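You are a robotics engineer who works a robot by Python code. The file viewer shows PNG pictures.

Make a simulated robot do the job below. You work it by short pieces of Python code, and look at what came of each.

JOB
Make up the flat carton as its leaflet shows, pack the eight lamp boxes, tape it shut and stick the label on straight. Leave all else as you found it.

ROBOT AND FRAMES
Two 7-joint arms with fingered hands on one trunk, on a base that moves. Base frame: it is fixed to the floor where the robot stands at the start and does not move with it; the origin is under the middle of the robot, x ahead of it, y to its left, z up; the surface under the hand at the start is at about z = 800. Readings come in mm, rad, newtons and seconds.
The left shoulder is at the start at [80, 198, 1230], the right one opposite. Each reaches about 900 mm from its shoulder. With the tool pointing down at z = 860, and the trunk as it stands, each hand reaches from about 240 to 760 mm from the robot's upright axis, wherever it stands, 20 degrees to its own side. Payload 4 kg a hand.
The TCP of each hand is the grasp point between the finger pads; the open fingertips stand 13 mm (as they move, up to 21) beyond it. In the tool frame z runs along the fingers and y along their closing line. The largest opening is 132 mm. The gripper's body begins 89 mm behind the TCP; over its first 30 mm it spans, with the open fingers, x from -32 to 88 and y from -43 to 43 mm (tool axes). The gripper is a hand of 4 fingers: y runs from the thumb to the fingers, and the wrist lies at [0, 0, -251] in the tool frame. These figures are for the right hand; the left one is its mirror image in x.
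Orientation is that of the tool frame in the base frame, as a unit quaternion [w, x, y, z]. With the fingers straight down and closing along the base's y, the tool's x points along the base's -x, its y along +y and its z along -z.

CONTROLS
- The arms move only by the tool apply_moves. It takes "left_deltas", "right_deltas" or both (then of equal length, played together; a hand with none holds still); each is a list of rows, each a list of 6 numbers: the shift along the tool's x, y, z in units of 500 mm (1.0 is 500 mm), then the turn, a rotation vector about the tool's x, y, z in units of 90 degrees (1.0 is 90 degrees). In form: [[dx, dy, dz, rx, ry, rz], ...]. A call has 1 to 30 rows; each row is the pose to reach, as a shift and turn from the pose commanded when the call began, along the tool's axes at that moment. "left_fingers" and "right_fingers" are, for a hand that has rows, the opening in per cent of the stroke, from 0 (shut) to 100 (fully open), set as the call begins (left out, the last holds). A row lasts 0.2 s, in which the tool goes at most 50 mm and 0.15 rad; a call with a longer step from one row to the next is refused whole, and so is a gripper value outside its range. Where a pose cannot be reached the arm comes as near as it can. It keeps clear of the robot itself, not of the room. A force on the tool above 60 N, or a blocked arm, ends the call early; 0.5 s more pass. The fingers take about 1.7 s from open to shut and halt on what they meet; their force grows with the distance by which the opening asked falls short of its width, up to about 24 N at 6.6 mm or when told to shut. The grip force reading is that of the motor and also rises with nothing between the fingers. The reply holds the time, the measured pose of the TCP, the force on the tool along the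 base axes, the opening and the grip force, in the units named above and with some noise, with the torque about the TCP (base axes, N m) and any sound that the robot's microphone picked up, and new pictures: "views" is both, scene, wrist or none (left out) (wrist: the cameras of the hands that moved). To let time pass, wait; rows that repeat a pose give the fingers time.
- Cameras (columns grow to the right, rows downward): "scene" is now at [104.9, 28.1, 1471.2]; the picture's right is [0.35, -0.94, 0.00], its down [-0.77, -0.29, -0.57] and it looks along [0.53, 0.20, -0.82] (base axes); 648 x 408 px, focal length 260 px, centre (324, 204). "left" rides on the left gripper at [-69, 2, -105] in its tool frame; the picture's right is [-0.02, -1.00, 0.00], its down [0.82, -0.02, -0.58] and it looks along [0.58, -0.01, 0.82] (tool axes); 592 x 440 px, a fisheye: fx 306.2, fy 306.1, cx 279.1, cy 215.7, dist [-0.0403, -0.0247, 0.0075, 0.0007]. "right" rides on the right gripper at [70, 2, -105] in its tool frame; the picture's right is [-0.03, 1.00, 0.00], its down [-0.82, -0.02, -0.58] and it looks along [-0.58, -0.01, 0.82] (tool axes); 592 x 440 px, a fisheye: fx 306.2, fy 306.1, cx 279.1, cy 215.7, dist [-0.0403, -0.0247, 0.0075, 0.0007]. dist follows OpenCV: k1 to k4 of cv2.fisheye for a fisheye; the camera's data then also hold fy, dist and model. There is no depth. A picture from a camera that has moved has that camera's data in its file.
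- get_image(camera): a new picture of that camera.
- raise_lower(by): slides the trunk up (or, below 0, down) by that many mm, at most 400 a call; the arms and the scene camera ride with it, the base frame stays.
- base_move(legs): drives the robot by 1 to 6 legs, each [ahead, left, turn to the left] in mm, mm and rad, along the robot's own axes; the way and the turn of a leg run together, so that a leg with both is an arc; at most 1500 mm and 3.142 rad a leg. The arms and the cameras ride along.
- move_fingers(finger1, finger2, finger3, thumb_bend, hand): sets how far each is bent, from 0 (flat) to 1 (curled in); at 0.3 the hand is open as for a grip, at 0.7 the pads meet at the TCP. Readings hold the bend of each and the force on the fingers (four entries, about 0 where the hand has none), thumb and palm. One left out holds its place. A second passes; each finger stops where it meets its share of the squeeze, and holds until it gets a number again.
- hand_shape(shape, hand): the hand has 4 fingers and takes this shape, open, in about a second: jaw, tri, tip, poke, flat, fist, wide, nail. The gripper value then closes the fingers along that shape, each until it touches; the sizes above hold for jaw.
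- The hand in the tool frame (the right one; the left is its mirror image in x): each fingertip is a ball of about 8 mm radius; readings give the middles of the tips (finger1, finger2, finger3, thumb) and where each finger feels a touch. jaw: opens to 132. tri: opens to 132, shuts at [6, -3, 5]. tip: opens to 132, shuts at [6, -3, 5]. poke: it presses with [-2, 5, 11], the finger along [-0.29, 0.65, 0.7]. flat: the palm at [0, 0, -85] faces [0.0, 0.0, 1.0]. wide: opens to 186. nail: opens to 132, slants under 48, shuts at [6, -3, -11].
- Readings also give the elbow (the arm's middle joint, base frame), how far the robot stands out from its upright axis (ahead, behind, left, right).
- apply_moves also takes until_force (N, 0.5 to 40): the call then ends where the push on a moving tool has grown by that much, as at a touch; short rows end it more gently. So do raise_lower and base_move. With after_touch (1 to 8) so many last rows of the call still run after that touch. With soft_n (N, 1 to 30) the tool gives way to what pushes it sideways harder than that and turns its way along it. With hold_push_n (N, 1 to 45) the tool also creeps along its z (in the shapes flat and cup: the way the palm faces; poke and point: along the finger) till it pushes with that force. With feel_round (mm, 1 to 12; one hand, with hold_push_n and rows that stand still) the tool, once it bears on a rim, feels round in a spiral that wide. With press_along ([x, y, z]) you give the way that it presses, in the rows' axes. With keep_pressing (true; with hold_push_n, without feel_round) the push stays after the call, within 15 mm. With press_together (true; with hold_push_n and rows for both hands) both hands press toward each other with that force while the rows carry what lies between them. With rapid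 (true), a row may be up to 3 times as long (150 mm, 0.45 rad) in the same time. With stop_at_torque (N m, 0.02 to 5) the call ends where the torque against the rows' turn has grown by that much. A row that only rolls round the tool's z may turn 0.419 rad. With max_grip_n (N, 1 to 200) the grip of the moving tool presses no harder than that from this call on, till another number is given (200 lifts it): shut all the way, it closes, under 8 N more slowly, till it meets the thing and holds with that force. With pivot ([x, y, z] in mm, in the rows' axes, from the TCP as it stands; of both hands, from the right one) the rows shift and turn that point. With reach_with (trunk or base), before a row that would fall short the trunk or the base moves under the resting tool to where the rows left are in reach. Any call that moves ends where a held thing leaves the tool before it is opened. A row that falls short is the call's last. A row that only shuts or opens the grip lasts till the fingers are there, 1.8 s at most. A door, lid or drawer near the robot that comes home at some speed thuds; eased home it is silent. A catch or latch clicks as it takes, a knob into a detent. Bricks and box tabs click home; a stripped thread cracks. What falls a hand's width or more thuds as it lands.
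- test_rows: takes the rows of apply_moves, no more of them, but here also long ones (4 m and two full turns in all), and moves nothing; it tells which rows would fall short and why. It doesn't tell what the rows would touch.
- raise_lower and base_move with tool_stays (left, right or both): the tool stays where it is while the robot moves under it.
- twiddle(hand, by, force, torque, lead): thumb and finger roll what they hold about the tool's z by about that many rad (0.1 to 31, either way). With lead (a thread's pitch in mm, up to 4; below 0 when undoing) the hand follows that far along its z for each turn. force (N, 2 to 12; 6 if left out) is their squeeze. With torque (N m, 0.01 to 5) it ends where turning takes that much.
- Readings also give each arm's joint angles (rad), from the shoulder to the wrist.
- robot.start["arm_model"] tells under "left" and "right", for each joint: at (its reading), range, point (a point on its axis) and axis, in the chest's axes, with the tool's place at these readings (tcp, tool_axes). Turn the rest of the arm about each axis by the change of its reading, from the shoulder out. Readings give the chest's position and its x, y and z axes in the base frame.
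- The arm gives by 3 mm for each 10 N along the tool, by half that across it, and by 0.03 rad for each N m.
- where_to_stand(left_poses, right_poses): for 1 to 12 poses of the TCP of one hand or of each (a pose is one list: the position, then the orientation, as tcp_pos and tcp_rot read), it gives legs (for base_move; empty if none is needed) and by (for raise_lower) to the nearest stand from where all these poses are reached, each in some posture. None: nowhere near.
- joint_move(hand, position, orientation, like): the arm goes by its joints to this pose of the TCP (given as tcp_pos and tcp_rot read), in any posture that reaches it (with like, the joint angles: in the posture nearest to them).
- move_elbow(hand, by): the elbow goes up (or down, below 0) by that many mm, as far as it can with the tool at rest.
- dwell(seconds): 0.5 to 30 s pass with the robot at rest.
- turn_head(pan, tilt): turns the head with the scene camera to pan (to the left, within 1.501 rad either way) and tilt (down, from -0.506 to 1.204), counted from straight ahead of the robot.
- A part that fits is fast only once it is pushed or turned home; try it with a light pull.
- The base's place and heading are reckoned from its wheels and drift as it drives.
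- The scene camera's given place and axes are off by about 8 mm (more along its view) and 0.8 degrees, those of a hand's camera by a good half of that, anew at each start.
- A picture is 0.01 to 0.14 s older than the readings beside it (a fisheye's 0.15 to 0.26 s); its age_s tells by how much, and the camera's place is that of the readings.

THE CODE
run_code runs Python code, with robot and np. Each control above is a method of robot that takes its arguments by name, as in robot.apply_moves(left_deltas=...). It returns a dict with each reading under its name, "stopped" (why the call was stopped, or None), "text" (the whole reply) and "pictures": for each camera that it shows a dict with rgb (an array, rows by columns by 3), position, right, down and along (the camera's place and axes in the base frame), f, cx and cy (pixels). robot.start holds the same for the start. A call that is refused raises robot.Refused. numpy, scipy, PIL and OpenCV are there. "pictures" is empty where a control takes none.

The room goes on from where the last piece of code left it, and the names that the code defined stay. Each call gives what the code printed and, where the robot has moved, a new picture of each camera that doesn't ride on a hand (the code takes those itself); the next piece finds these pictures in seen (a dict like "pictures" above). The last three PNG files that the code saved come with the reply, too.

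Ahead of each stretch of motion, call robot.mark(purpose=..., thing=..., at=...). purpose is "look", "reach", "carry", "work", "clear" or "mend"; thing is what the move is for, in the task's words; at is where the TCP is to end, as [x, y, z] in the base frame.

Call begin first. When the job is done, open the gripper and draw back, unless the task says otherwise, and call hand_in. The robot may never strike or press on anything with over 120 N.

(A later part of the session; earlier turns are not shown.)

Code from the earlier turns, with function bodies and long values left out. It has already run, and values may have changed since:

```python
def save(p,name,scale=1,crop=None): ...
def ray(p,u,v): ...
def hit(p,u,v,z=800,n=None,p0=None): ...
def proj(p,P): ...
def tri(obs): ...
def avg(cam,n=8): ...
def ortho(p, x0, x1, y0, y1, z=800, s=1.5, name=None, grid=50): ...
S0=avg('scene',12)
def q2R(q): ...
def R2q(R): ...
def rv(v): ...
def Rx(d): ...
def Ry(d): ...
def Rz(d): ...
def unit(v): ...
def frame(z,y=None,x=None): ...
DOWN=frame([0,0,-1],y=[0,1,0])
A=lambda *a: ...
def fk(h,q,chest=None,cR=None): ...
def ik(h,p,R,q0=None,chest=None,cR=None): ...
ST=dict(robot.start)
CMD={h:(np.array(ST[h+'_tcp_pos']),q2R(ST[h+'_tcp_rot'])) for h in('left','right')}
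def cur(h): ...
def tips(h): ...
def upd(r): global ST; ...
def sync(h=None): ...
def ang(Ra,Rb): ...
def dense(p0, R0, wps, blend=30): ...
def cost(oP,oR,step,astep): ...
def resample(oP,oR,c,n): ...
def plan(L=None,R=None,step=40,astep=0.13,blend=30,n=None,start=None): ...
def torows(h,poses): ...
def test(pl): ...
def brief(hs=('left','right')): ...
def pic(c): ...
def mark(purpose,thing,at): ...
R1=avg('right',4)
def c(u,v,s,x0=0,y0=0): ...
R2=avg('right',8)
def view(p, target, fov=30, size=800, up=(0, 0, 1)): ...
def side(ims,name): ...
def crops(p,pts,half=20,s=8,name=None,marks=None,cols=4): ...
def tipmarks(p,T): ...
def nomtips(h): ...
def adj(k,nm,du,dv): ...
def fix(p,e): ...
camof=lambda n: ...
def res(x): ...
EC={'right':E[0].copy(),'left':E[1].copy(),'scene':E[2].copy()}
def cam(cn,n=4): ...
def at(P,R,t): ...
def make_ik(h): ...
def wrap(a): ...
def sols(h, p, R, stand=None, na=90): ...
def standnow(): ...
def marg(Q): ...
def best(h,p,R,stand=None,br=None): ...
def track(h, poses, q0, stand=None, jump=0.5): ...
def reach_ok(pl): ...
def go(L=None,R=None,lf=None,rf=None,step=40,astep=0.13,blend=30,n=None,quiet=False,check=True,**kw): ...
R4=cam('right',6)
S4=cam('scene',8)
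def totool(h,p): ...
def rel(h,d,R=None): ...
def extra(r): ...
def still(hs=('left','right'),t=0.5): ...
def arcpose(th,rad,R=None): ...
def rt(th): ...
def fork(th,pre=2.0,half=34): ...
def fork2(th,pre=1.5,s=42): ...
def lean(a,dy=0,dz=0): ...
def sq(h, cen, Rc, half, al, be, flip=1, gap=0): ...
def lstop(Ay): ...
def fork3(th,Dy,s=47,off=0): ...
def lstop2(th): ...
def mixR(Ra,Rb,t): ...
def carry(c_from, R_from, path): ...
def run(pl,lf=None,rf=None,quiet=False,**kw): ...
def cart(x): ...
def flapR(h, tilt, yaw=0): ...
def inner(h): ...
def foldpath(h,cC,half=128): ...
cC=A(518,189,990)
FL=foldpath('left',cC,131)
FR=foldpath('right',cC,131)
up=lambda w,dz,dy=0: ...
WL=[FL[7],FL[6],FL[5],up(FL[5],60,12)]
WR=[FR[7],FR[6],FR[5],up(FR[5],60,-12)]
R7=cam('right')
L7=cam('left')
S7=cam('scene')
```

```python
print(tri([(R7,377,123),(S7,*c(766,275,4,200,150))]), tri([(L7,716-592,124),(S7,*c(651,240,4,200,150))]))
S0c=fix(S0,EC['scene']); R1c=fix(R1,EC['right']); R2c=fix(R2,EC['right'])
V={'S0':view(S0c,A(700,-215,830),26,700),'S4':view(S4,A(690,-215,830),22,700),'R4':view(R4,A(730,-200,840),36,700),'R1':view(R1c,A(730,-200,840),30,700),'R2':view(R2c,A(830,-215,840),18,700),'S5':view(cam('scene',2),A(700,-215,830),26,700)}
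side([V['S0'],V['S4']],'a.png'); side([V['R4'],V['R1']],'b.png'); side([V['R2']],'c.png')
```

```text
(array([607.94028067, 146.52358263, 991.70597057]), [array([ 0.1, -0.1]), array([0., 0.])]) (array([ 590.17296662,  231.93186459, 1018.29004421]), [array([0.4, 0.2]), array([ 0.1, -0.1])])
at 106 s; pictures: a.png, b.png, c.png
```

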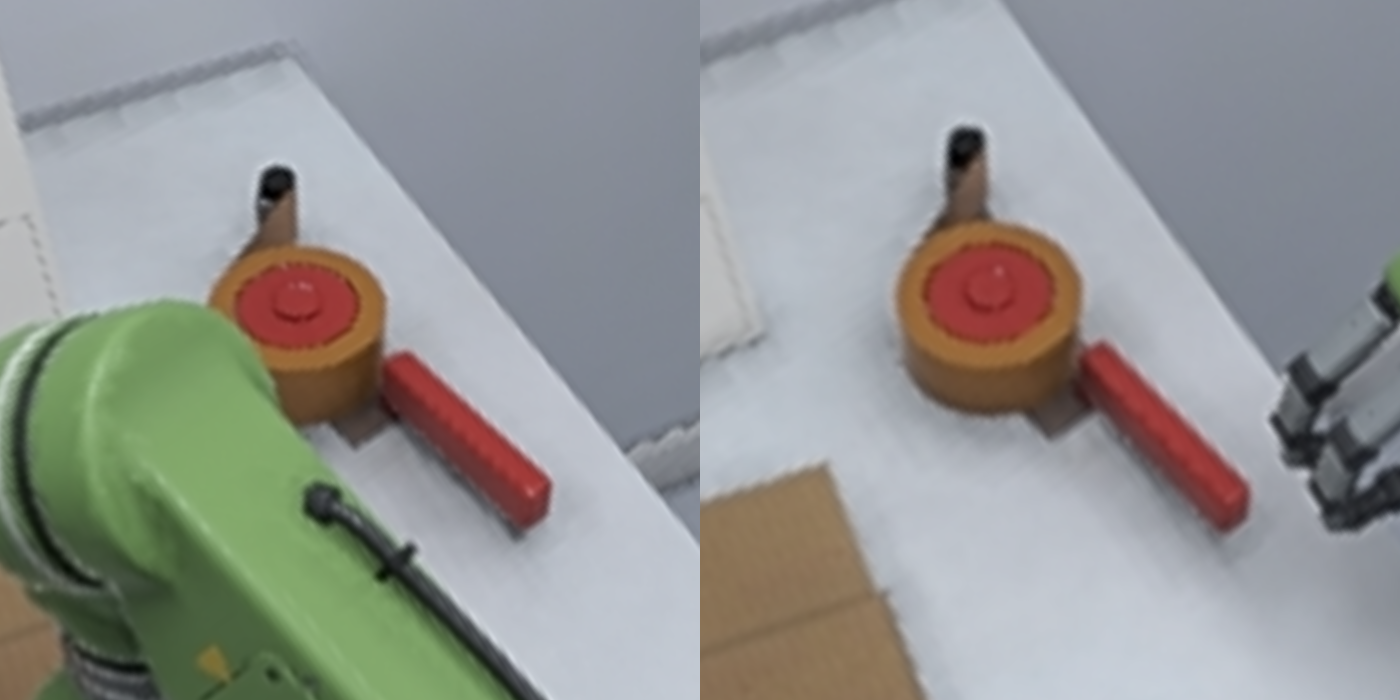

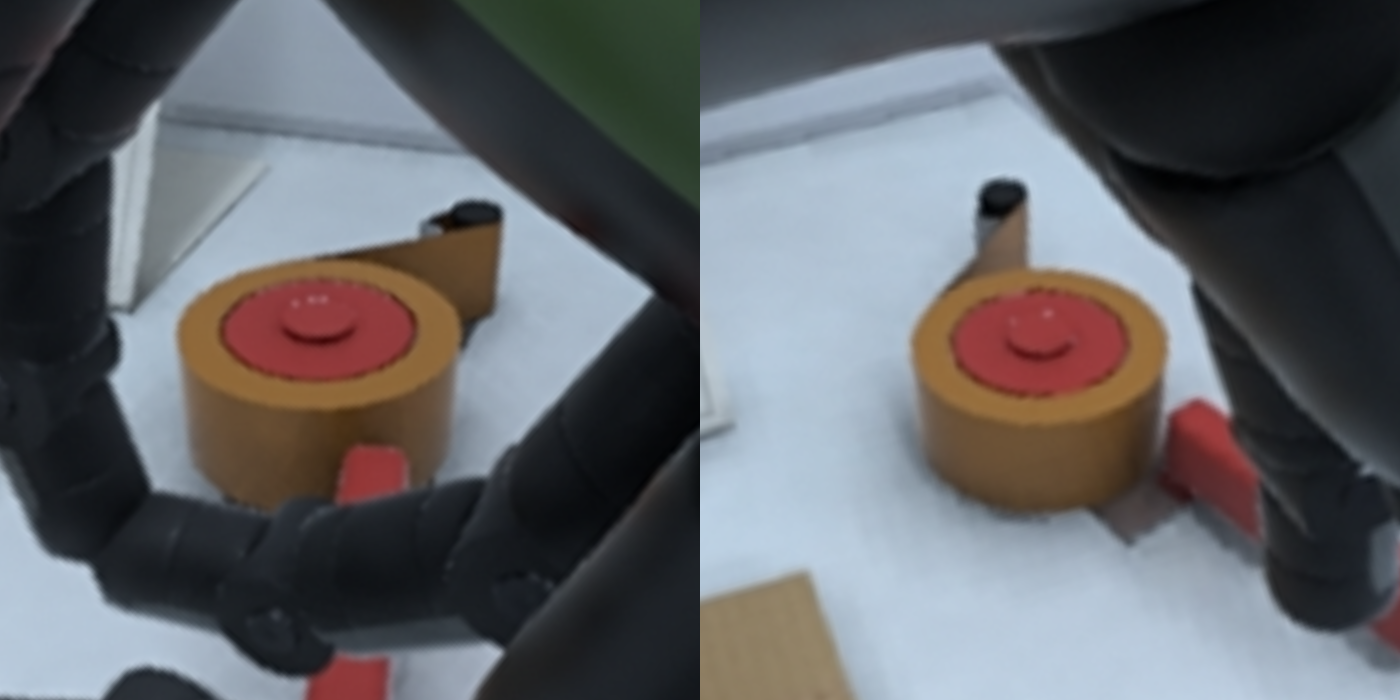

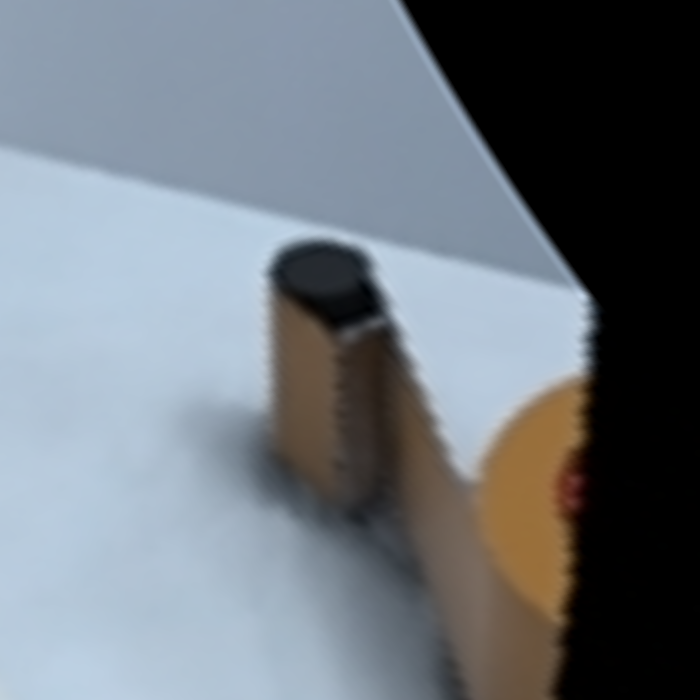

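```python
GP={}
for k,o in dict(roller=[('S0',277,180),('S4',265,142),('R4',476,213),('R1',302,196),('R2',320,270)],
  knob=[('S0',297,299),('S4',289,286),('R4',319,315),('R1',339,332)],
  teeth=[('R2',338,338),('R4',424,229)],
  hfar=[('S0',394,356),('S4',391,349),('R4',375,449),('R1',484,408)],
  hnear=[('S0',538,487),('S4',535,493)],
  plate=[('S0',357,447),('S4',352,437),('R1',430,545)]).items():
    X,e=tri([(V[n],u,v) for n,u,v in o]); GP[k]=X; print(k,X.round(1),e)
zt=GP['roller'][2]
print('teeth',hit(V['R2'],338,338,z=zt-2),'bladebase',hit(V['R2'],385,320,z=zt-2),'rollerC',hit(V['R2'],320,270,z=zt), 'roller L,R',hit(V['R2'],272,272,z=zt),hit(V['R2'],370,268,z=zt))
print('hnear',hit(V['S0'],538,487,z=GP['hfar'][2]),hit(V['S4'],535,493,z=GP['hfar'][2]))
print('roll',[hit(V['R4'],u,v,z=855).round(1) for u,v in[(178,335),(461,335),(320,262),(320,408)]])
print('handle w',[hit(V['R4'],u,v,z=GP['hfar'][2]).round(1) for u,v in[(342,470),(409,470),(309,690),(389,690)]])
```

```text
roller [ 840.7 -220.1  853.5] [array([1.1, 1.1]), array([0.9, 1.9]), array([ 2.5, -2.2]), array([-3.2, -4.3]), array([1. , 7.1])]
knob [ 723.4 -191.2  858.2] [array([1.1, 1.6]), array([0.1, 2.5]), array([ 2.5, -1.7]), array([-2.8, -3.3])]
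teeth [ 823.7 -200.7  851. ] [array([ 2.9, 10.3]), array([ 2.6, -4.6])]
hfar [ 670.9 -232.6  843.8] [array([1.5, 1.7]), array([-0. ,  1.1]), array([ 0.9, -0.5]), array([-2.6, -3.2])]
hnear [ 558.2 -270.3  834.7] [array([-0.5, -0.1]), array([0.6, 0.1])]
plate [ 659.9 -205.1  786.6] [array([1.5, 1. ]), array([0.9, 0.9]), array([-3.5, -2.7])]
teeth [ 825.94705279 -203.19812172  851.52868916] bladebase [ 820.56015727 -214.80461897  851.52868916] rollerC [ 842.44203287 -222.51976114  853.52868916] roller L,R [ 851.53250175 -216.09749119  853.52868916] [ 832.92776349 -229.19751471  853.52868916]
hnear [ 551.44375717 -266.35339957  843.81332453] [ 553.16899821 -266.73205514  843.81332453]
roll [array([ 694.5, -145.5,  855. ]), array([ 732.7, -243.4,  855. ]), array([ 766.3, -172.6,  855. ]), array([ 671.2, -212.4,  855. ])]
handle w [array([ 656.2, -226.2,  843.8]), array([ 664.2, -246.6,  843.8]), array([ 570.6, -251.1,  843.8]), array([ 578.1, -270.3,  843.8])]
at 106 s; pictures: none, as the robot has not moved
```

```python
# gun frame: origin roller centre at mid height; a towards handle, b to the blade side, k along the roller axis (knob side)
g0=A(841,-220,828); ga=unit(A(611,-250,828)-g0); gk=A(0,0,1); gb=np.cross(ga,gk); Gw=np.column_stack([ga,gb,gk]); print(Gw.round(3),np.linalg.det(Gw))
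hd=unit(A(552,-266,0)-A(671,-233,0)); grip=A(671,-233,822)+hd*32
Rg=frame([0,0,-1],x=hd); print(grip,Gw.T@(grip-g0))
gp=Gw.T@(grip-g0); gR_=Gw.T@Rg
def gunpose(P,lam,gam=90):
    d=Rz(gam)@A(0,1,0); l=np.radians(lam); up=A(0,0,1)
    a=up*np.cos(l)+d*np.sin(l); b=-d*np.cos(l)+up*np.sin(l); k=np.cross(d,up)*-1
    k=np.cross(b,a); G=np.column_stack([a,b,k])
    return (P+G@gp,G@gR_)
def stroke(cx,cy,top,gam=90):
    d=Rz(gam)@A(0,1,0); C=A(cx,cy,top); u=A(0,0,1)
    return [gunpose(C+d*s+u*z,lam,gam) for s,z,lam in[(-146,-50,-10),(-146,0,-5),(-134,12,0),(-60,12,5),(10,12,10),(70,12,25),(134,12,42),(146,0,48),(146,-50,48),(146,-50,33),(146,-50,18)]]
print([ (p.round(),R[:,2].round(2)) for p,R in stroke(530,190,996)][:2])
out=[]
for gam in(75,90,105):
 for bx in(-80,-20,40):
  for by in(30,100,170):
   for cz in(1300,1360,1420):
    st=(bx,by,0,cz)
    m=min(best('right',p,R,st,-1)[0] for p,R in stroke(530,190,996,gam)+stroke(530,190,906,gam))
    out.append((m,gam,st))
for o in sorted(out,reverse=True)[:12]: print(o)
```

```text
[[-0.992 -0.129  0.   ]
 [-0.129  0.992  0.   ]
 [ 0.     0.     1.   ]] -1.0
[ 640.16371735 -241.55123805  822.        ] [201.93676      4.60578442  -6.        ]
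[(array([ 716.,  196., 1144.]), array([0., 1., 0.])), (array([ 698.,  196., 1197.]), array([0., 1., 0.]))]
(0.44, 75, (40, 30, 0, 1360))
(0.41, 75, (40, 30, 0, 1300))
(0.39, 75, (-20, 30, 0, 1300))
(0.33, 75, (-20, 100, 0, 1300))
(0.29, 75, (40, 100, 0, 1420))
(0.26, 75, (40, 100, 0, 1360))
(0.21, 75, (40, 100, 0, 1300))
(0.21, 75, (-20, 170, 0, 1300))
(0.19, 75, (40, 170, 0, 1420))
(0.15, 90, (40, 170, 0, 1300))
(0.12, 75, (40, 170, 0, 1360))
(0.05, 75, (40, 170, 0, 1300))
at 106 s; pictures: none, as the robot has not moved
```

```python
def setgrip(tilt,along=32,z=828):
    global gp,gR_,grip,Rg
    t=np.radians(tilt); Rg=frame(A(0,0,-1)*np.cos(t)-hd*np.sin(t),x=hd)
    grip=at(A(671,-233,z)+hd*along,Rg,A(0,0,5)); gp=Gw.T@(grip-g0); gR_=Gw.T@Rg
def stroke(cx,cy,top,gam=90):
    d=Rz(gam)@A(0,1,0); C=A(cx,cy,top); u=A(0,0,1)
    return [gunpose(C+d*s+u*z,lam,gam) for s,z,lam in[(-146,-50,-8),(-146,0,-5),(-134,12,0),(-60,12,5),(10,12,10),(70,12,25),(134,12,38),(146,0,42),(146,-50,42),(146,-50,30),(146,-50,16)]]
for tilt in(0,15,25):
  setgrip(tilt)
  for gam in(70,80,90):
    out=[]
    for bx in(-30,20,70):
      for by in(110,170):
        for cz in(1280,1350,1420):
          st=(bx,by,0,cz)
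          out.append((min(best('right',p,R,st,-1)[0] for p,R in stroke(530,190,996,gam)),st))
    print(tilt,gam,sorted(out,reverse=True)[:3],[o for o in out if o[1]==(70,170,0,1420)])
```

```text
0 70 [(0.43, (-30, 110, 0, 1420)), (0.4, (-30, 110, 0, 1350)), (0.37, (-30, 110, 0, 1280))] [(0.16, (70, 170, 0, 1420))]
0 80 [(0.33, (-30, 110, 0, 1280)), (0.31, (-30, 110, 0, 1350)), (0.29, (20, 110, 0, 1420))] [(0.13, (70, 170, 0, 1420))]
0 90 [(0.31, (20, 170, 0, 1350)), (0.3, (20, 110, 0, 1350)), (0.27, (20, 170, 0, 1280))] [(0.25, (70, 170, 0, 1420))]
15 70 [(0.37, (-30, 110, 0, 1420)), (0.34, (-30, 110, 0, 1280)), (0.33, (-30, 110, 0, 1350))] [(0.12, (70, 170, 0, 1420))]
15 80 [(0.23, (-30, 110, 0, 1350)), (0.22, (-30, 110, 0, 1280)), (0.16, (20, 110, 0, 1420))] [(-0.03, (70, 170, 0, 1420))]
15 90 [(0.18, (20, 170, 0, 1420)), (0.18, (20, 110, 0, 1420)), (0.11, (20, 170, 0, 1350))] [(0.07, (70, 170, 0, 1420))]
25 70 [(0.38, (-30, 110, 0, 1420)), (0.38, (-30, 110, 0, 1280)), (0.37, (-30, 110, 0, 1350))] [(0.01, (70, 170, 0, 1420))]
25 80 [(0.24, (-30, 110, 0, 1420)), (0.19, (-30, 110, 0, 1350)), (0.19, (-30, 110, 0, 1280))] [(-0.06, (70, 170, 0, 1420))]
25 90 [(0.08, (20, 110, 0, 1420)), (0.06, (20, 170, 0, 1420)), (0.0, (20, 110, 0, 1350))] [(-0.11, (70, 170, 0, 1420))]
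at 106 s; pictures: none, as the robot has not moved
```

```python
setgrip(0)
def trk(h,wps,q0,stand,start=None):
    s=start or wps[0]
    ps=plan(**{h[0].upper():wps},start={h:s},step=30,astep=0.12,blend=0)[h]
    return track(h,ps,q0,stand)
for gam in(75,82,90):
  for st in[(20,170,0,1350),(20,110,0,1350),(-20,140,0,1350),(40,140,0,1400),(20,140,0,1300),(20,170,0.15,1350)]:
    S=stroke(530,190,996,gam); q0=best('right',grip,Rg,st,-1)
    if q0[1] is None: print(gam,st,'no pick'); continue
    m,pa=trk('right',[(grip+A(0,0,150),Rg),(S[0][0]+A(0,-60,60),S[0][1])]+S,q0[1],st,(grip,Rg))
    print(gam,st,q0[0],m,(pa.min(0),pa.max(0)) if m>-5 else pa)
```

```text
75 (20, 170, 0, 1350) 0.37 -9 8
75 (20, 110, 0, 1350) 0.52 -9 10
75 (-20, 140, 0, 1350) no pick
75 (40, 140, 0, 1400) 0.47 -9 10
75 (20, 140, 0, 1300) 0.65 -9 9
75 (20, 170, 0.15, 1350) 0.56 -9 10
82 (20, 170, 0, 1350) 0.37 -9 8
82 (20, 110, 0, 1350) 0.52 -9 9
82 (-20, 140, 0, 1350) no pick
82 (40, 140, 0, 1400) 0.47 -9 9
82 (20, 140, 0, 1300) 0.65 -9 9
82 (20, 170, 0.15, 1350) 0.56 -9 10
90 (20, 170, 0, 1350) 0.37 -9 8
90 (20, 110, 0, 1350) 0.52 -9 9
90 (-20, 140, 0, 1350) no pick
90 (40, 140, 0, 1400) 0.47 -9 9
90 (20, 140, 0, 1300) 0.65 -9 9
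90 (20, 170, 0.15, 1350) 0.56 -9 10
at 106 s; pictures: none, as the robot has not moved
```

```python
for gam in(75,82,90):
  for st in[(20,170,0,1350),(20,110,0,1350),(60,140,0,1400),(40,140,0,1400),(20,140,0,1300),(60,170,0,1330)]:
    S=stroke(530,190,996,gam); q0=best('right',grip,Rg,st,-1)
    m,pa=trk('right',[(grip+A(-20,20,120),Rg),(A(580,-20,1130),mixR(Rg,S[0][1],0.6)),(S[0][0]+A(0,0,60),S[0][1])]+S,q0[1],st,(grip,Rg))
    print(gam,st,q0[0],m,(pa.min(0),pa.max(0)) if m>-5 else pa)
```

```text
75 (20, 170, 0, 1350) 0.37 -0.28 (array([-0.41, -1.4 ,  0.17, -0.23,  0.6 , -3.14, -1.61]), array([ 0.37,  0.93,  1.38,  2.09,  2.39, -1.05,  0.73]))
75 (20, 110, 0, 1350) 0.52 -0.18 (array([-0.81, -1.26,  0.33, -0.14,  0.64, -2.98, -1.47]), array([ 0.27,  0.77,  1.32,  2.05,  2.35, -0.6 ,  0.73]))
75 (60, 140, 0, 1400) 0.57 -0.18 (array([-0.9 , -1.31,  0.25, -0.14,  0.6 , -2.93, -1.59]), array([ 0.35,  0.53,  1.29,  2.21,  2.26, -0.47,  0.65]))
75 (40, 140, 0, 1400) 0.47 -0.13 (array([-0.75, -1.2 ,  0.15, -0.09,  0.56, -2.89, -1.61]), array([ 0.33,  0.65,  1.27,  2.11,  2.23, -0.65,  0.62]))
75 (20, 140, 0, 1300) 0.65 -0.28 (array([-0.64, -1.41,  0.4 , -0.24,  0.73, -3.14, -1.43]), array([ 0.32,  0.91,  1.4 ,  2.15,  2.56, -0.81,  0.85]))
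75 (60, 170, 0, 1330) 0.73 -0.29 (array([-0.64, -1.42,  0.42, -0.17,  0.73, -3.14, -1.51]), array([ 0.4 ,  0.65,  1.34,  2.38,  2.64, -0.79,  0.92]))
82 (20, 170, 0, 1350) 0.37 -0.28 (array([-0.02, -1.4 ,  0.16, -0.24,  0.6 , -3.14, -1.61]), array([ 0.37,  1.06,  1.48,  2.  ,  2.58, -1.69,  0.79]))
82 (20, 110, 0, 1350) 0.52 -0.27 (array([-0.48, -1.33,  0.32, -0.23,  0.64, -3.06, -1.47]), array([ 0.27,  0.85,  1.5 ,  1.99,  2.44, -1.12,  0.71]))
82 (60, 140, 0, 1400) 0.57 -0.28 (array([-0.38, -1.4 ,  0.24, -0.24,  0.6 , -3.14, -1.59]), array([ 0.35,  0.61,  1.35,  2.01,  2.48, -1.23,  0.67]))
82 (40, 140, 0, 1400) 0.47 -0.23 (array([-0.31, -1.38,  0.14, -0.19,  0.56, -2.95, -1.61]), array([ 0.33,  0.73,  1.43,  1.98,  2.24, -1.32,  0.63]))
82 (20, 140, 0, 1300) 0.65 -0.28 (array([-0.26, -1.43,  0.4 , -0.22,  0.73, -3.14, -1.43]), array([ 0.32,  1.02,  1.59,  2.22,  2.65, -1.39,  0.95]))
82 (60, 170, 0, 1330) 0.73 -0.28 (array([-0.03, -1.41,  0.41, -0.24,  0.73, -3.14, -1.51]), array([ 0.4 ,  0.75,  1.28,  2.28,  2.71, -1.68,  0.97]))
90 (20, 170, 0, 1350) 0.37 -0.28 (array([ 0.06, -1.21,  0.04, -0.22,  0.6 , -3.14, -1.61]), array([ 0.37,  1.21,  1.47,  2.  ,  2.45, -1.88,  0.87]))
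90 (20, 110, 0, 1350) 0.52 -0.28 (array([-0.14, -1.36,  0.08, -0.17,  0.64, -3.14, -1.47]), array([ 0.27,  1.05,  1.71,  1.86,  2.51, -1.72,  0.75]))
90 (60, 140, 0, 1400) 0.57 -0.28 (array([ 0.01, -1.36,  0.24, -0.19,  0.6 , -3.14, -1.59]), array([ 0.35,  0.7 ,  1.48,  1.92,  2.59, -1.88,  0.84]))
90 (40, 140, 0, 1400) 0.47 -0.28 (array([ 0.01, -1.37,  0.09, -0.24,  0.56, -3.14, -1.61]), array([ 0.33,  0.94,  1.55,  1.81,  2.35, -1.8 ,  0.71]))
90 (20, 140, 0, 1300) 0.65 -0.28 (array([ 0.01, -1.2 ,  0.31, -0.21,  0.73, -3.14, -1.43]), array([ 0.32,  1.07,  1.46,  2.11,  2.63, -1.93,  0.96]))
90 (60, 170, 0, 1330) 0.73 -0.28 (array([ 0.07, -1.18,  0.42, -0.22,  0.73, -3.14, -1.51]), array([ 0.4 ,  0.78,  1.09,  2.25,  2.71, -2.01,  1.04]))
at 106 s; pictures: none, as the robot has not moved
```

```python
st=(20,140,0,1380)
for gam in(75,90):
    S=stroke(530,190,996,gam)
    for p,R in S: print(p.round(),best('right',p,R,st))
    for b in(-1,1):
        q0=best('right',*S[0],st,b)[1]
        m,pa=trk('right',S[1:],q0,st,S[0]); print(gam,b,m,(pa.min(0),pa.max(0)) if m>-5 else pa)
```

```text
[ 701.  139. 1145.] {1: (0.38, array([ 0.09,  0.42,  0.71,  0.43, -2.07,  1.67,  2.62])), -1: (0.76, array([ 0.09,  0.5 ,  0.37,  0.79,  2.06, -1.67,  0.6 ]))}
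[ 691.  142. 1197.] {1: (0.32, array([ 0.08,  0.31,  0.95,  0.4 , -2.09,  1.67,  2.68])), -1: (0.84, array([ 0.08,  0.47,  0.39,  1.  ,  2.03, -1.68,  0.74]))}
[ 663.  149. 1210.] {1: (0.35, array([ 0.07,  0.13,  1.19,  0.39, -2.09,  1.65,  2.64])), -1: (0.85, array([ 0.07,  0.31,  0.56,  1.06,  2.01, -1.67,  0.72]))}
[ 574.  173. 1210.] {1: (0.28, array([ 0.03, -0.32,  1.32,  0.85, -2.12,  1.61,  2.72])), -1: (0.92, array([ 0.03,  0.01,  0.6 ,  1.47,  1.95, -1.63,  0.78]))}
[ 490.  196. 1208.] {1: (0.26, array([-0.03, -0.66,  1.31,  1.27, -2.13,  1.54,  2.74])), -1: (0.82, array([-0.03, -0.33,  0.75,  1.69,  1.88, -1.57,  0.71]))}
[ 383.  224. 1193.] {1: (0.35, array([-0.18, -0.8 ,  0.89,  1.91, -2.16,  1.39,  2.64])), -1: (0.51, array([-0.18, -0.64,  0.65,  2.06,  1.75, -1.41,  0.37]))}
[ 283.  251. 1170.] {1: (0.23, array([-0.51, -0.92,  0.53,  2.28, -2.13,  0.99,  2.5 ])), -1: (0.23, array([-0.51, -0.92,  0.53,  2.28,  1.54, -0.99, -0.11]))}
[ 260.  257. 1149.] {1: (0.22, array([-0.64, -0.89,  0.36,  2.34, -2.08,  0.82,  2.43])), -1: (0.22, array([-0.64, -0.89,  0.36,  2.34,  1.49, -0.82, -0.28]))}
[ 260.  257. 1099.] {1: (0.32, array([-0.64, -0.83,  0.24,  2.25, -1.89,  0.79,  2.21])), -1: (0.32, array([-0.64, -0.83,  0.24,  2.25,  1.66, -0.79, -0.52]))}
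[ 294.  248. 1123.] {1: (0.34, array([-0.45, -0.8 ,  0.36,  2.22, -2.02,  1.02,  2.47])), -1: (0.34, array([-0.45, -0.8 ,  0.36,  2.22,  1.67, -1.02, -0.12]))}
[ 338.  236. 1141.] {1: (0.3, array([-0.29, -0.81,  0.59,  2.06, -2.08,  1.23,  2.71])), -1: (0.41, array([-0.29, -0.71,  0.44,  2.16,  1.73, -1.24,  0.29]))}
75 -1 0.2 (array([-0.64, -0.95,  0.29,  0.86,  1.53, -1.67, -0.53]), array([ 0.08,  0.47,  0.78,  2.33,  2.04, -0.78,  0.77]))
75 1 0.2 (array([-0.64, -0.95,  0.29,  0.35, -2.16,  0.78,  2.2 ]), array([ 0.08,  0.35,  1.39,  2.33, -1.88,  1.67,  2.75]))
[ 709.  185. 1145.] {1: (-9, None), -1: (-9, None)}
[ 698.  185. 1197.] {1: (0.48, array([ 0.01,  0.91,  0.08,  0.64, -2.2 ,  1.93,  2.52])), -1: (0.53, array([ 0.01,  0.91,  0.08,  0.64,  2.2 , -1.93,  0.63]))}
[ 669.  185. 1210.] {1: (0.5, array([ 0.01,  0.6 ,  0.55,  0.55, -2.19,  1.93,  2.51])), -1: (0.66, array([ 0.01,  0.68,  0.28,  0.82,  2.2 , -1.93,  0.69]))}
[ 577.  185. 1210.] {1: (0.49, array([ 0.02,  0.02,  1.17,  0.59, -2.2 ,  1.94,  2.49])), -1: (0.66, array([ 0.02,  0.07,  0.98,  0.8 ,  2.2 , -1.93,  0.68]))}
[ 489.  185. 1208.] {1: (0.45, array([ 0.02, -0.34,  1.18,  1.09, -2.19,  1.94,  2.55])), -1: (0.65, array([ 0.02, -0.23,  0.95,  1.28,  2.21, -1.94,  0.74]))}
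[ 379.  185. 1193.] {1: (0.58, array([ 0.03, -0.57,  0.87,  1.74, -2.19,  1.95,  2.39])), -1: (0.64, array([ 0.03, -0.49,  0.74,  1.83,  2.22, -1.95,  0.56]))}
[ 275.  185. 1170.] {1: (0.38, array([ 0.05, -0.76,  0.54,  2.19, -2.2 ,  1.97,  2.08])), -1: (0.38, array([ 0.05, -0.76,  0.54,  2.19,  2.24, -1.97,  0.24]))}
[ 252.  185. 1149.] {1: (0.3, array([ 0.06, -0.86,  0.52,  2.19, -2.21,  1.99,  1.89])), -1: (0.3, array([ 0.06, -0.86,  0.52,  2.19,  2.24, -1.99,  0.06]))}
[ 252.  185. 1099.] {1: (0.35, array([ 0.06, -0.81,  0.41,  2.1 , -2.22,  1.99,  1.74])), -1: (0.35, array([ 0.06, -0.81,  0.41,  2.1 ,  2.23, -1.99, -0.09]))}
[ 287.  185. 1123.] {1: (0.42, array([ 0.05, -0.64,  0.34,  2.15, -2.21,  1.97,  2.11])), -1: (0.42, array([ 0.05, -0.64,  0.34,  2.15,  2.23, -1.97,  0.26]))}
[ 333.  185. 1141.] {1: (0.57, array([ 0.04, -0.58,  0.52,  1.98, -2.2 ,  1.96,  2.44])), -1: (0.58, array([ 0.04, -0.58,  0.52,  1.98,  2.22, -1.96,  0.57]))}
Traceback (most recent call last):
  File "code63", line 8, in <module>
    m,pa=trk('right',S[1:],q0,st,S[0]); print(gam,b,m,(pa.min(0),pa.max(0)) if m>-5 else pa)
         ~~~^^^^^^^^^^^^^^^^^^^^^^^^^^
  File "code61", line 6, in trk
    return track(h,ps,q0,stand)
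  File "code15", line 53, in track
    D=np.abs(Q[:,None]-prevQ[None]).max(-1)
             ~~~~~~~~~^~~~~~~~~~~~
TypeError: unsupported operand type(s) for -: 'float' and 'NoneType'
at 106 s; pictures: none, as the robot has not moved
```

```python
pts={'tnl':(452,358),'tnr':(876,487),'tfl':(546,139)}
cc0=A(517.5,189,0); cc1=A(525,190,0)
def pinchpath(tilt,dy,z=1058,n=14,dz=3):
    R=flapR('right',tilt); p=at(A(428,189+dy,z),R,A(0,0,5))
    return [(cc0+(cc1-cc0)*t+Rz(90*t)@(p-cc0)+A(0,0,dz*min(1,t*8)),Rz(90*t)@R) for t in np.linspace(0,1,n+1)]
for cz in(1398,1428):
  st=(70,171,0,cz)
  for tilt in(-15,0,12,25):
    for dy in(-70,0):
        P=pinchpath(tilt,dy); q0=best('right',*P[0],st,-1)
        print(cz,tilt,dy,q0[0],track('right',P,q0[1],st)[0],best('right',*P[-1],st,-1))
```

```text
1398 -15 -70 -0.21 -0.2 (0.43, array([-0.32, -0.21,  1.2 ,  1.15,  0.85, -2.44, -0.35]))
1398 -15 0 -0.15 -0.18 (0.34, array([-0.39, -0.51,  1.32,  1.37,  0.9 , -2.52, -0.23]))
1398 0 -70 -0.06 -0.07 (0.26, array([-0.28, -0.02,  1.4 ,  0.58,  1.04, -2.57, -0.25]))
1398 0 0 -0.02 -0.04 (0.09, array([-0.33, -0.37,  1.56,  0.85,  1.21, -2.77, -0.04]))
1398 12 -70 0.1 -0.13 (0.15, array([-0.25,  0.26,  1.32,  0.23,  1.21, -2.71, -0.15]))
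1398 12 0 0.13 -0.16 (-0.02, array([-0.29, -0.14,  1.68,  0.32,  1.32, -2.82, -0.  ]))
1398 25 -70 0.19 -0.13 (-0.06, array([-0.23,  0.62,  1.03, -0.03,  1.37, -2.83, -0.05]))
1398 25 0 0.33 -0.21 (-0.14, array([-0.26,  0.21,  1.54, -0.09,  1.55, -3.  ,  0.15]))
1428 -15 -70 -0.06 -0.1 (0.5, array([-0.32, -0.19,  1.06,  1.24,  0.8 , -2.37, -0.4 ]))
1428 -15 0 -0.02 -0.03 (0.42, array([-0.39, -0.47,  1.16,  1.45,  0.84, -2.45, -0.28]))
1428 0 -70 0.09 0.05 (0.35, array([-0.28, -0.03,  1.3 ,  0.65,  0.98, -2.49, -0.32]))
1428 0 0 0.11 0.05 (0.2, array([-0.33, -0.37,  1.44,  0.92,  1.12, -2.66, -0.13]))
1428 12 -70 0.21 0.02 (0.25, array([-0.25,  0.23,  1.24,  0.3 ,  1.13, -2.61, -0.23]))
1428 12 0 0.28 -0.04 (0.07, array([-0.29, -0.17,  1.59,  0.39,  1.22, -2.7 , -0.11]))
1428 25 -70 0.32 -0.03 (0.04, array([-0.23,  0.58,  0.92,  0.13,  1.37, -2.83, -0.05]))
1428 25 0 0.41 -0.08 (-0.05, array([-0.26,  0.18,  1.47, -0.02,  1.37, -2.81, -0.03]))
at 106 s; pictures: none, as the robot has not moved
```

```python
def pinchpath(tilt,dy,z=1052,n=16,dz=2.5):
    R=flapR('right',tilt); p=at(A(608,189+dy,z),R,A(0,0,5))
    return [(cc0+(cc1-cc0)*t+Rz(-90*t)@(p-cc0)+A(0,0,dz*min(1,t*8)),Rz(-90*t)@R) for t in np.linspace(0,1,n+1)]
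for tilt in(25,35,45):
    for dy in(-80,-40):
        P=pinchpath(tilt,dy); q0=best('right',*P[0],None,-1)
        m,pa=track('right',P,q0[1]); print(tilt,dy,q0[0],m,pa[-1] if m>-5 else pa)
print([hit(S7,*c(u,v,4,200,150),z=1084).round(1) for u,v in pts.values()])
print([hit(R7,u,v,z=1084).round(1) for u,v in[(437,150),(425,80),(405,20),(58,150),(62,80),(82,283)]])
print([hit(L7,u,v,z=1084).round(1) for u,v in[(41,150),(48,60),(445,100),(452,200)]])
```

```text
25 -80 0.4 0.14 [-0.6  -0.94  1.27  1.83  0.56 -2.24  2.87]
25 -40 0.43 0.23 [-0.51 -0.92  1.43  1.59  0.52 -2.12  2.74]
35 -80 0.46 0.17 [-0.71 -0.89  1.    2.06  0.3  -2.05  2.83]
35 -40 0.51 0.29 [-0.59 -0.82  1.07  1.91  0.33 -2.    2.71]
45 -80 0.5 0.16 [-0.84 -0.97  0.89  2.13 -0.   -1.78  2.85]
45 -40 0.58 0.31 [-0.69 -0.82  0.85  2.07  0.08 -1.76  2.69]
[array([ 421.7,  315.8, 1084. ]), array([ 430.9,   66.6, 1084. ]), array([ 599.9,  318.2, 1084. ])]
[array([ 606.6,  123.3, 1084. ]), array([ 603. ,  155.1, 1084. ]), array([ 597.5,  185.8, 1084. ]), array([ 426. ,  133.4, 1084. ]), array([ 425.8,  171.6, 1084. ]), array([ 432.6,   63.7, 1084. ])]
[array([ 605. ,  248.1, 1084. ]), array([ 608.3,  201.4, 1084. ]), array([ 425.3,  227.2, 1084. ]), array([ 420.9,  268.9, 1084. ])]
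at 106 s; pictures: none, as the robot has not moved
```

```python
cc0=A(515.5,189,0); cc1=A(525,190,0)
def pinchpath(tilt,dy,z=1052,n=14,dz=2.5):
    R=flapR('right',tilt); p=at(A(605.5,189+dy,z),R,A(0,0,5))
    return [(cc0+(cc1-cc0)*t+Rz(-90*t)@(p-cc0)+A(0,0,dz*min(1,t*8)),Rz(-90*t)@R) for t in np.linspace(0,1,n+1)]
P=pinchpath(35,-45); pg,Rp=P[0]
waitL=(at(A(510,390,1052),flapR('left',45),inner('left')),flapR('left',45))
WR=[(A(552,100,1112),mixR(CMD['right'][1],Rp,0.8)),(pg+A(0,-30,60),Rp),(pg,Rp)]
pl_=plan(L=[waitL],R=WR,step=22,blend=12)
for p,R in pl_['right']: print(p.round(),(np.array([[18,24,5],[-18,24,5]])@R.T+p).round())
print(test(pl_))
```

```text
[ 546.  102. 1092.] [[ 570.  120. 1096.]
 [ 570.   89. 1079.]]
[ 554.  101. 1109.] [[ 578.  119. 1115.]
 [ 578.   88. 1095.]]
[ 572.  104. 1114.] [[ 596.  122. 1119.]
 [ 596.   92. 1099.]]
[ 591.  108. 1115.] [[ 615.  126. 1121.]
 [ 615.   96. 1101.]]
[ 605.  115. 1108.] [[ 629.  133. 1114.]
 [ 629.  103. 1094.]]
[ 606.  124. 1091.] [[ 630.  141. 1097.]
 [ 630.  112. 1076.]]
[ 606.  132. 1073.] [[ 630.  150. 1080.]
 [ 630.  121. 1059.]]
[ 606.  141. 1056.] [[ 630.  159. 1062.]
 [ 630.  129. 1042.]]
every row is in reach
at 106 s; pictures: scene
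```

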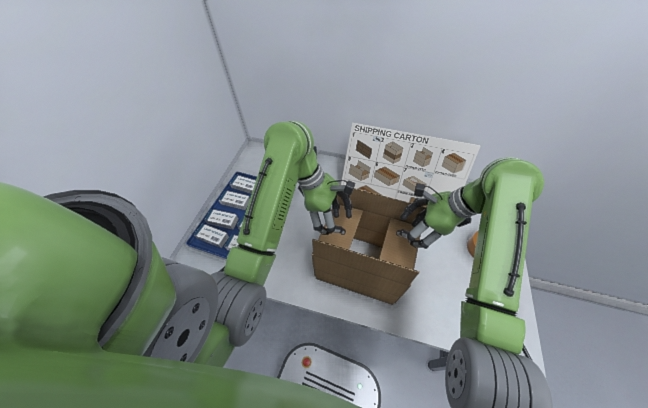

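```python
WR=[(A(552,100,1117),mixR(CMD['right'][1],Rp,0.8)),(pg+A(0,-30,64),Rp),(pg,Rp)]
mark('reach','carton, far long flap',pg)
go(L=[waitL],R=WR,step=22,blend=12)
R7=cam('right',2)
go(R=[(pg,Rp)],rf=0,max_grip_n=12); print(ST['right_grasp_force'],tips('right').round(1))
R8=cam('right',2); side([R7,R8],'a.png')
```

```text
L p [ 512.3  405.4 1042.3] err [ 2.3 -0.9 -0.5] 0.007 F [0.1, 0.0, -0.2] M [0.01, 0.02, 0.0] op 32.4 ff [0.0, 0.1, 0.0, 0.0, 0.1, 0.1] q [ 0.54 -0.35  1.55  0.54  2.07 -2.88  1.04]
R p [ 605.8  141.  1055.2] err [ 0.3 -0.1 -0.9] 0.006 F [0.0, 0.2, -0.7] M [-0.02, -0.02, 0.0] op 33.4 ff [0.0, 0.1, 0.1, 0.0, 0.0, 0.0] q [-0.06 -0.11  1.33  0.67  1.44 -2.26  1.05]
  > left_mean force: [-0.07, 0.21, -0.03]
  > right_mean force: [0.11, 0.05, 0.04]
  > right_touch: [[18.4, 2.7, 4.5], [-19.2, 4.3, 3.8], [-18.1, 0.0, 4.7], [19.2, -0.8, 4.0]]
R p [ 605.5  140.9 1055.1] err [ 0.  -0.2 -1. ] 0.006 F [-0.3, 0.0, -0.2] M [-0.01, 0.0, 0.04] op 2.3 ff [9.1, 8.3, 8.2, 0.0, 9.0, 0.0] q [-0.06 -0.11  1.33  0.67  1.44 -2.26  1.05]
11.8 [[ 614.1  158.5 1062.7]
 [ 614.8  128.1 1041.3]
 [ 600.9  128.2 1041.9]
 [ 598.1  158.3 1062.4]]
at 110 s; pictures: scene, a.png
```

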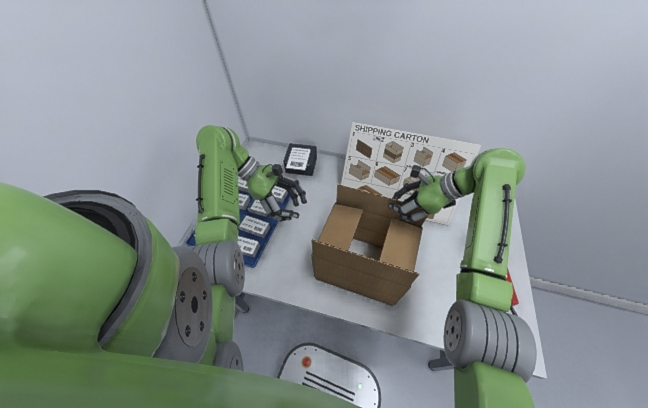

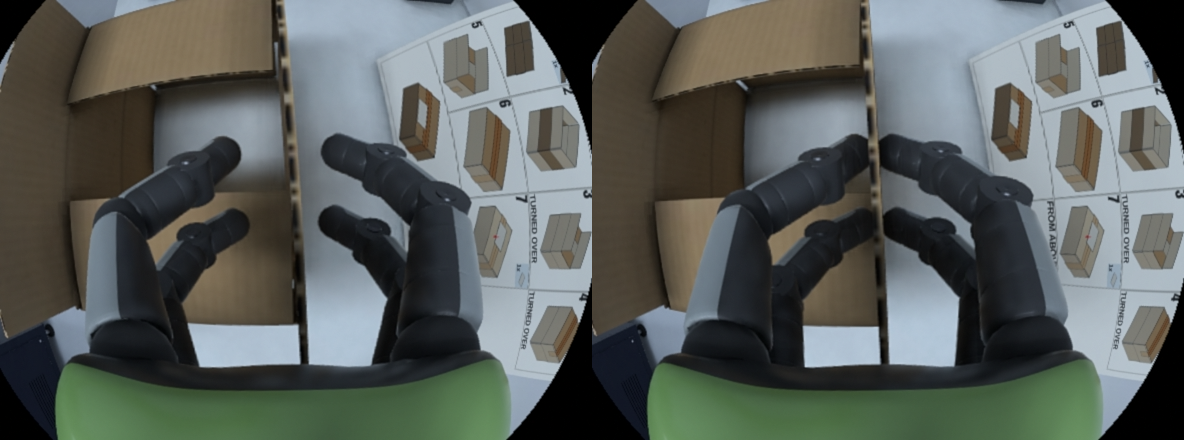

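```python
pl_={'right':P[1:]}
mark('carry','carton: turn it with the seam pointing away',P[-1][0])
if reach_ok(pl_):
    run(pl_)
    R7=cam('right'); L7=cam('left'); S7=cam('scene')
    side([R7,L7],'a.png'); save(S7,'s.png',4,(200,130,520,380))
```

```text
> right_touch: [[18.1, 1.9, 4.1], [-19.0, 2.8, 3.7], [-17.6, 0.1, 4.4], [18.8, -0.6, 4.2]]
R p [ 476.2  100.8 1059.3] err [-0.9  0.8  0.7] 0.004 F [0.3, -0.9, -0.5] M [0.02, 0.03, 0.0] op 2.9 ff [9.7, 9.4, 8.9, 0.0, 10.3, 0.0] q [-0.62 -1.18  1.48  1.68  0.2  -1.76  2.68]
at 114 s; pictures: scene, a.png, s.png
```

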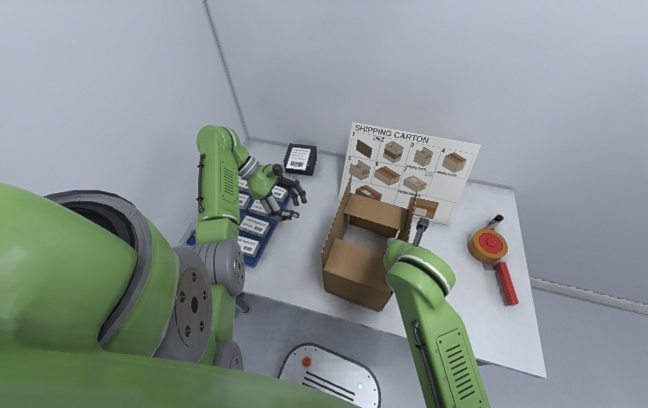

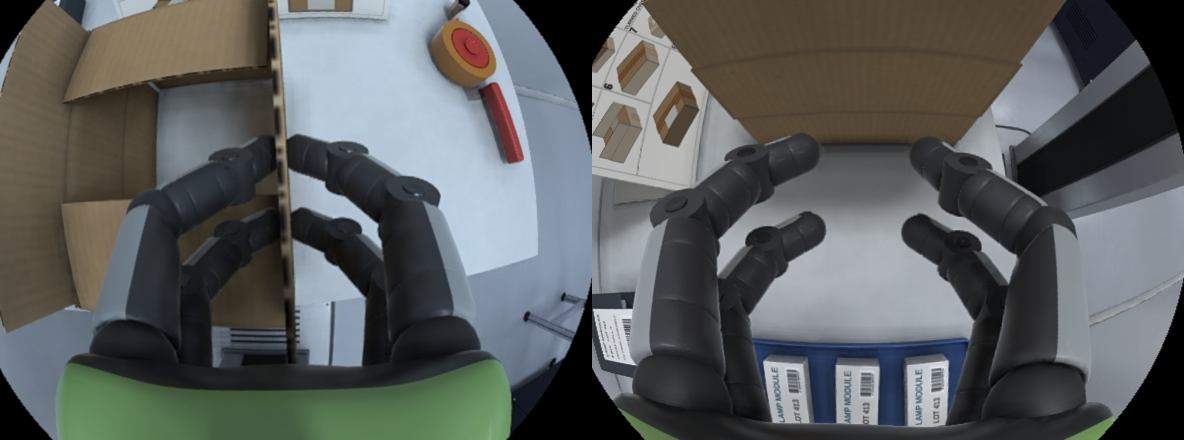

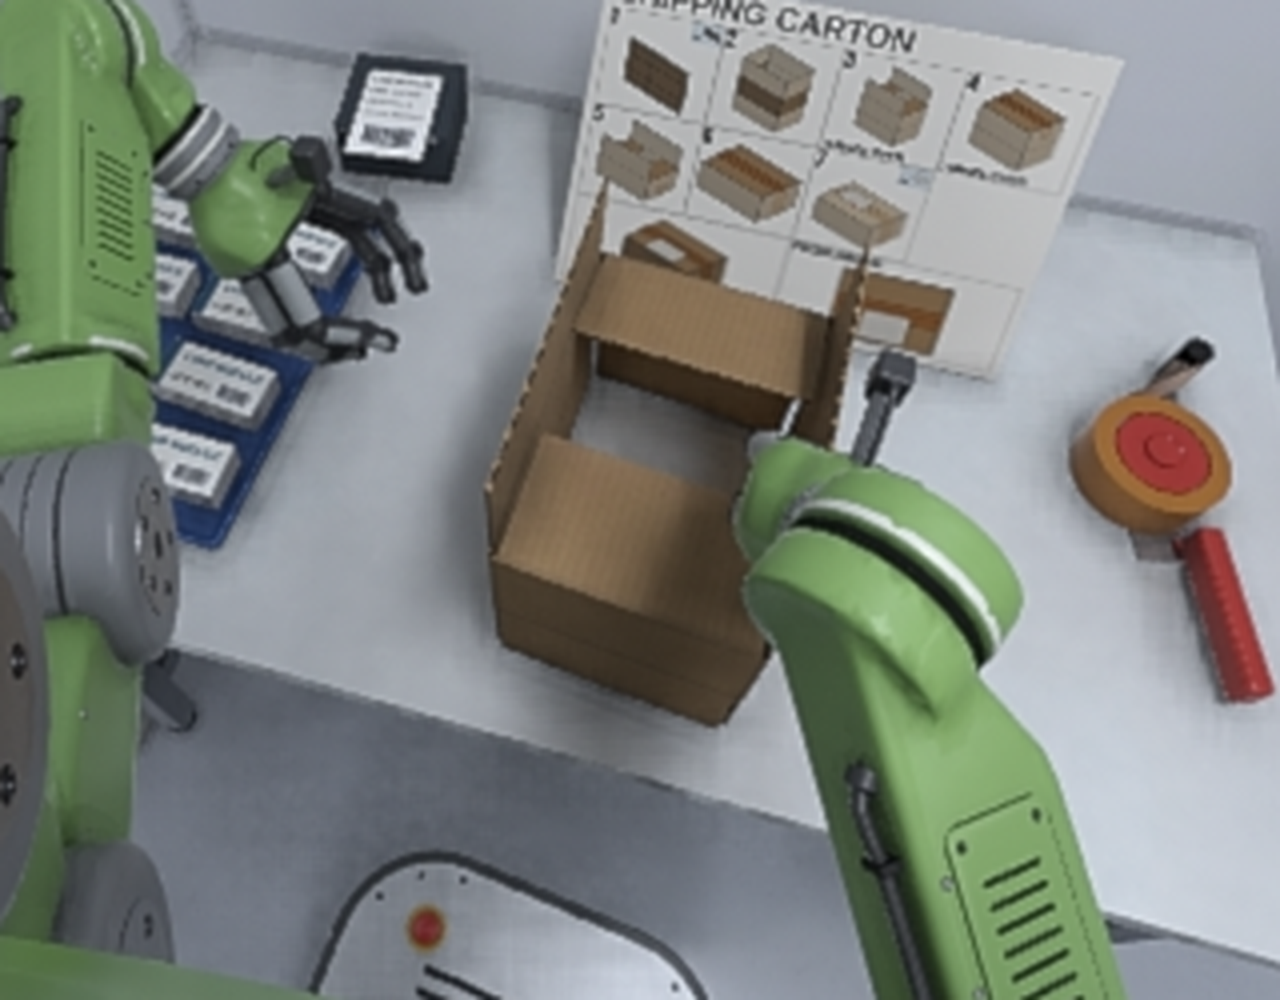

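```python
TIL=58
RBr=Rx(TIL)@DOWN; RBl=Rx(-TIL)@Rz(180)@DOWN; LT=A(0,-8,5)
def majpose(h,cx,cy,ztop,inw,up,hw=90,R=None):
    sg=1 if h=='left' else -1
    R=(RBl if h=='left' else RBr) if R is None else R
    return (at(A(cx,cy+sg*(hw-inw),ztop+up),R,LT),R)
p0,R0=CMD['right']
mark('clear','carton, long flap',p0+A(-25,0,50))
go(R=[(p0+A(0,0,-2.5),R0)],n=1,quiet=True)
go(R=[(p0+A(0,0,-2.5),R0)],rf=25,quiet=True)
preR=majpose('right',480,190,994,-45,64); preL=majpose('left',480,190,994,-45,68)
WR=[(p0+A(-22,0,55),R0),(A(470,35,1108),flapR('right',40,-25)),(A(478,15,1080),mixR(flapR('right',45),RBr,0.45)),preR]
pl_=plan(L=[preL],R=WR,step=30,astep=0.145,blend=15); print(len(pl_['right']),test(pl_))
for p,R in pl_['right']: 
    T=np.array([[18,24,5],[-18,24,5],[18,-24,5],[-18,-24,5]])@R.T+p; print(p.round(),T[:,1].max().round(),T[:,2].min().round(),(p+R@A(85,2,-105)).round())
```

```text
23 every row is in reach
[ 467.  100. 1084.] 124.0 1069.0 [ 476.   98. 1218.]
[ 458.   97. 1109.] 122.0 1094.0 [ 467.   96. 1243.]
[ 458.   89. 1112.] 116.0 1098.0 [ 466.   88. 1247.]
[ 459.   81. 1112.] 109.0 1097.0 [ 466.   80. 1247.]
[ 461.   73. 1111.] 102.0 1096.0 [ 467.   72. 1246.]
[ 463.   65. 1111.] 94.0 1095.0 [ 468.   63. 1246.]
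[ 465.   57. 1110.] 86.0 1094.0 [ 469.   55. 1245.]
[ 467.   48. 1109.] 77.0 1094.0 [ 469.   47. 1244.]
[ 469.   42. 1108.] 68.0 1092.0 [ 468.   39. 1243.]
[ 470.   36. 1105.] 61.0 1088.0 [ 463.   33. 1240.]
[ 471.   32. 1102.] 55.0 1084.0 [ 457.   27. 1236.]
[ 473.   29. 1099.] 48.0 1079.0 [ 449.   20. 1231.]
[ 474.   26. 1095.] 43.0 1073.0 [ 442.   13. 1226.]
[ 475.   23. 1091.] 41.0 1068.0 [ 435.    5. 1219.]
[ 476.   21. 1088.] 41.0 1063.0 [ 428.   -3. 1212.]
[ 477.   20. 1084.] 41.0 1059.0 [ 421.  -10. 1204.]
[ 478.   21. 1081.] 43.0 1055.0 [ 415.  -16. 1195.]
[ 478.   24. 1078.] 46.0 1051.0 [ 409.  -22. 1185.]
[ 479.   29. 1076.] 51.0 1049.0 [ 404.  -25. 1174.]
[ 479.   35. 1074.] 56.0 1047.0 [ 399.  -27. 1163.]
[ 479.   42. 1072.] 62.0 1046.0 [ 395.  -29. 1150.]
[ 480.   48. 1069.] 67.0 1045.0 [ 394.  -31. 1138.]
[ 480.   55. 1067.] 72.0 1044.0 [ 395.  -33. 1125.]
at 116 s; pictures: scene
```

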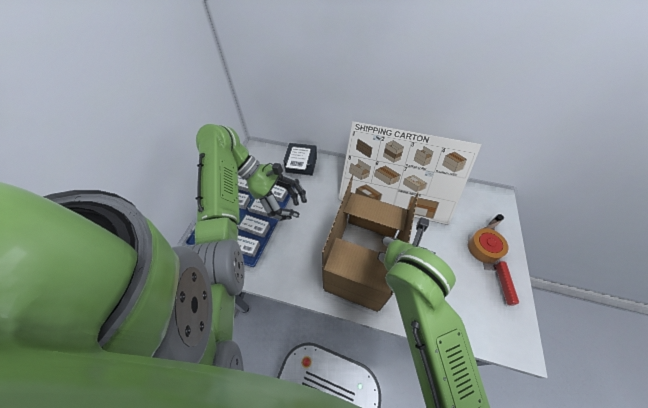

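```python
WR=[(p0+A(-24,0,64),R0),(A(470,35,1116),flapR('right',40,-25)),(A(478,15,1082),mixR(flapR('right',45),RBr,0.45)),preR]
pl_=plan(L=[preL],R=WR,step=30,astep=0.145,blend=15)
mark('reach','carton, the two long bottom flaps',preR[0])
if reach_ok(pl_):
    run({h:v[:9] for h,v in pl_.items()},lf=0,quiet=True); run({h:v[9:] for h,v in pl_.items()},rf=0)
    R7=cam('right'); L7=cam('left'); S7=cam('scene',8)
    side([R7,L7],'a.png'); save(S7,'s.png',6,(280,160,460,330))
```

```text
> stops so far: 1
  > stopped in row 8 (right hand): the arm was blocked (arm near the robot's body); the commanded pose is now the measured one
STOPPED
Traceback (most recent call last):
  File "code70", line 6, in <module>
    run({h:v[:9] for h,v in pl_.items()},lf=0,quiet=True); run({h:v[9:] for h,v in pl_.items()},rf=0)
                                                           ~~~^^^^^^^^^^^^^^^^^^^^^^^^^^^^^^^^^^^^^^^
  File "code48", line 10, in run
    r=upd(robot.apply_moves(**args,**kw))
          ~~~~~~~~~~~~~~~~~^^^^^^^^^^^^^
Refused: row 1 steps farther than a row can; nothing moved
at 119 s; pictures: scene
```

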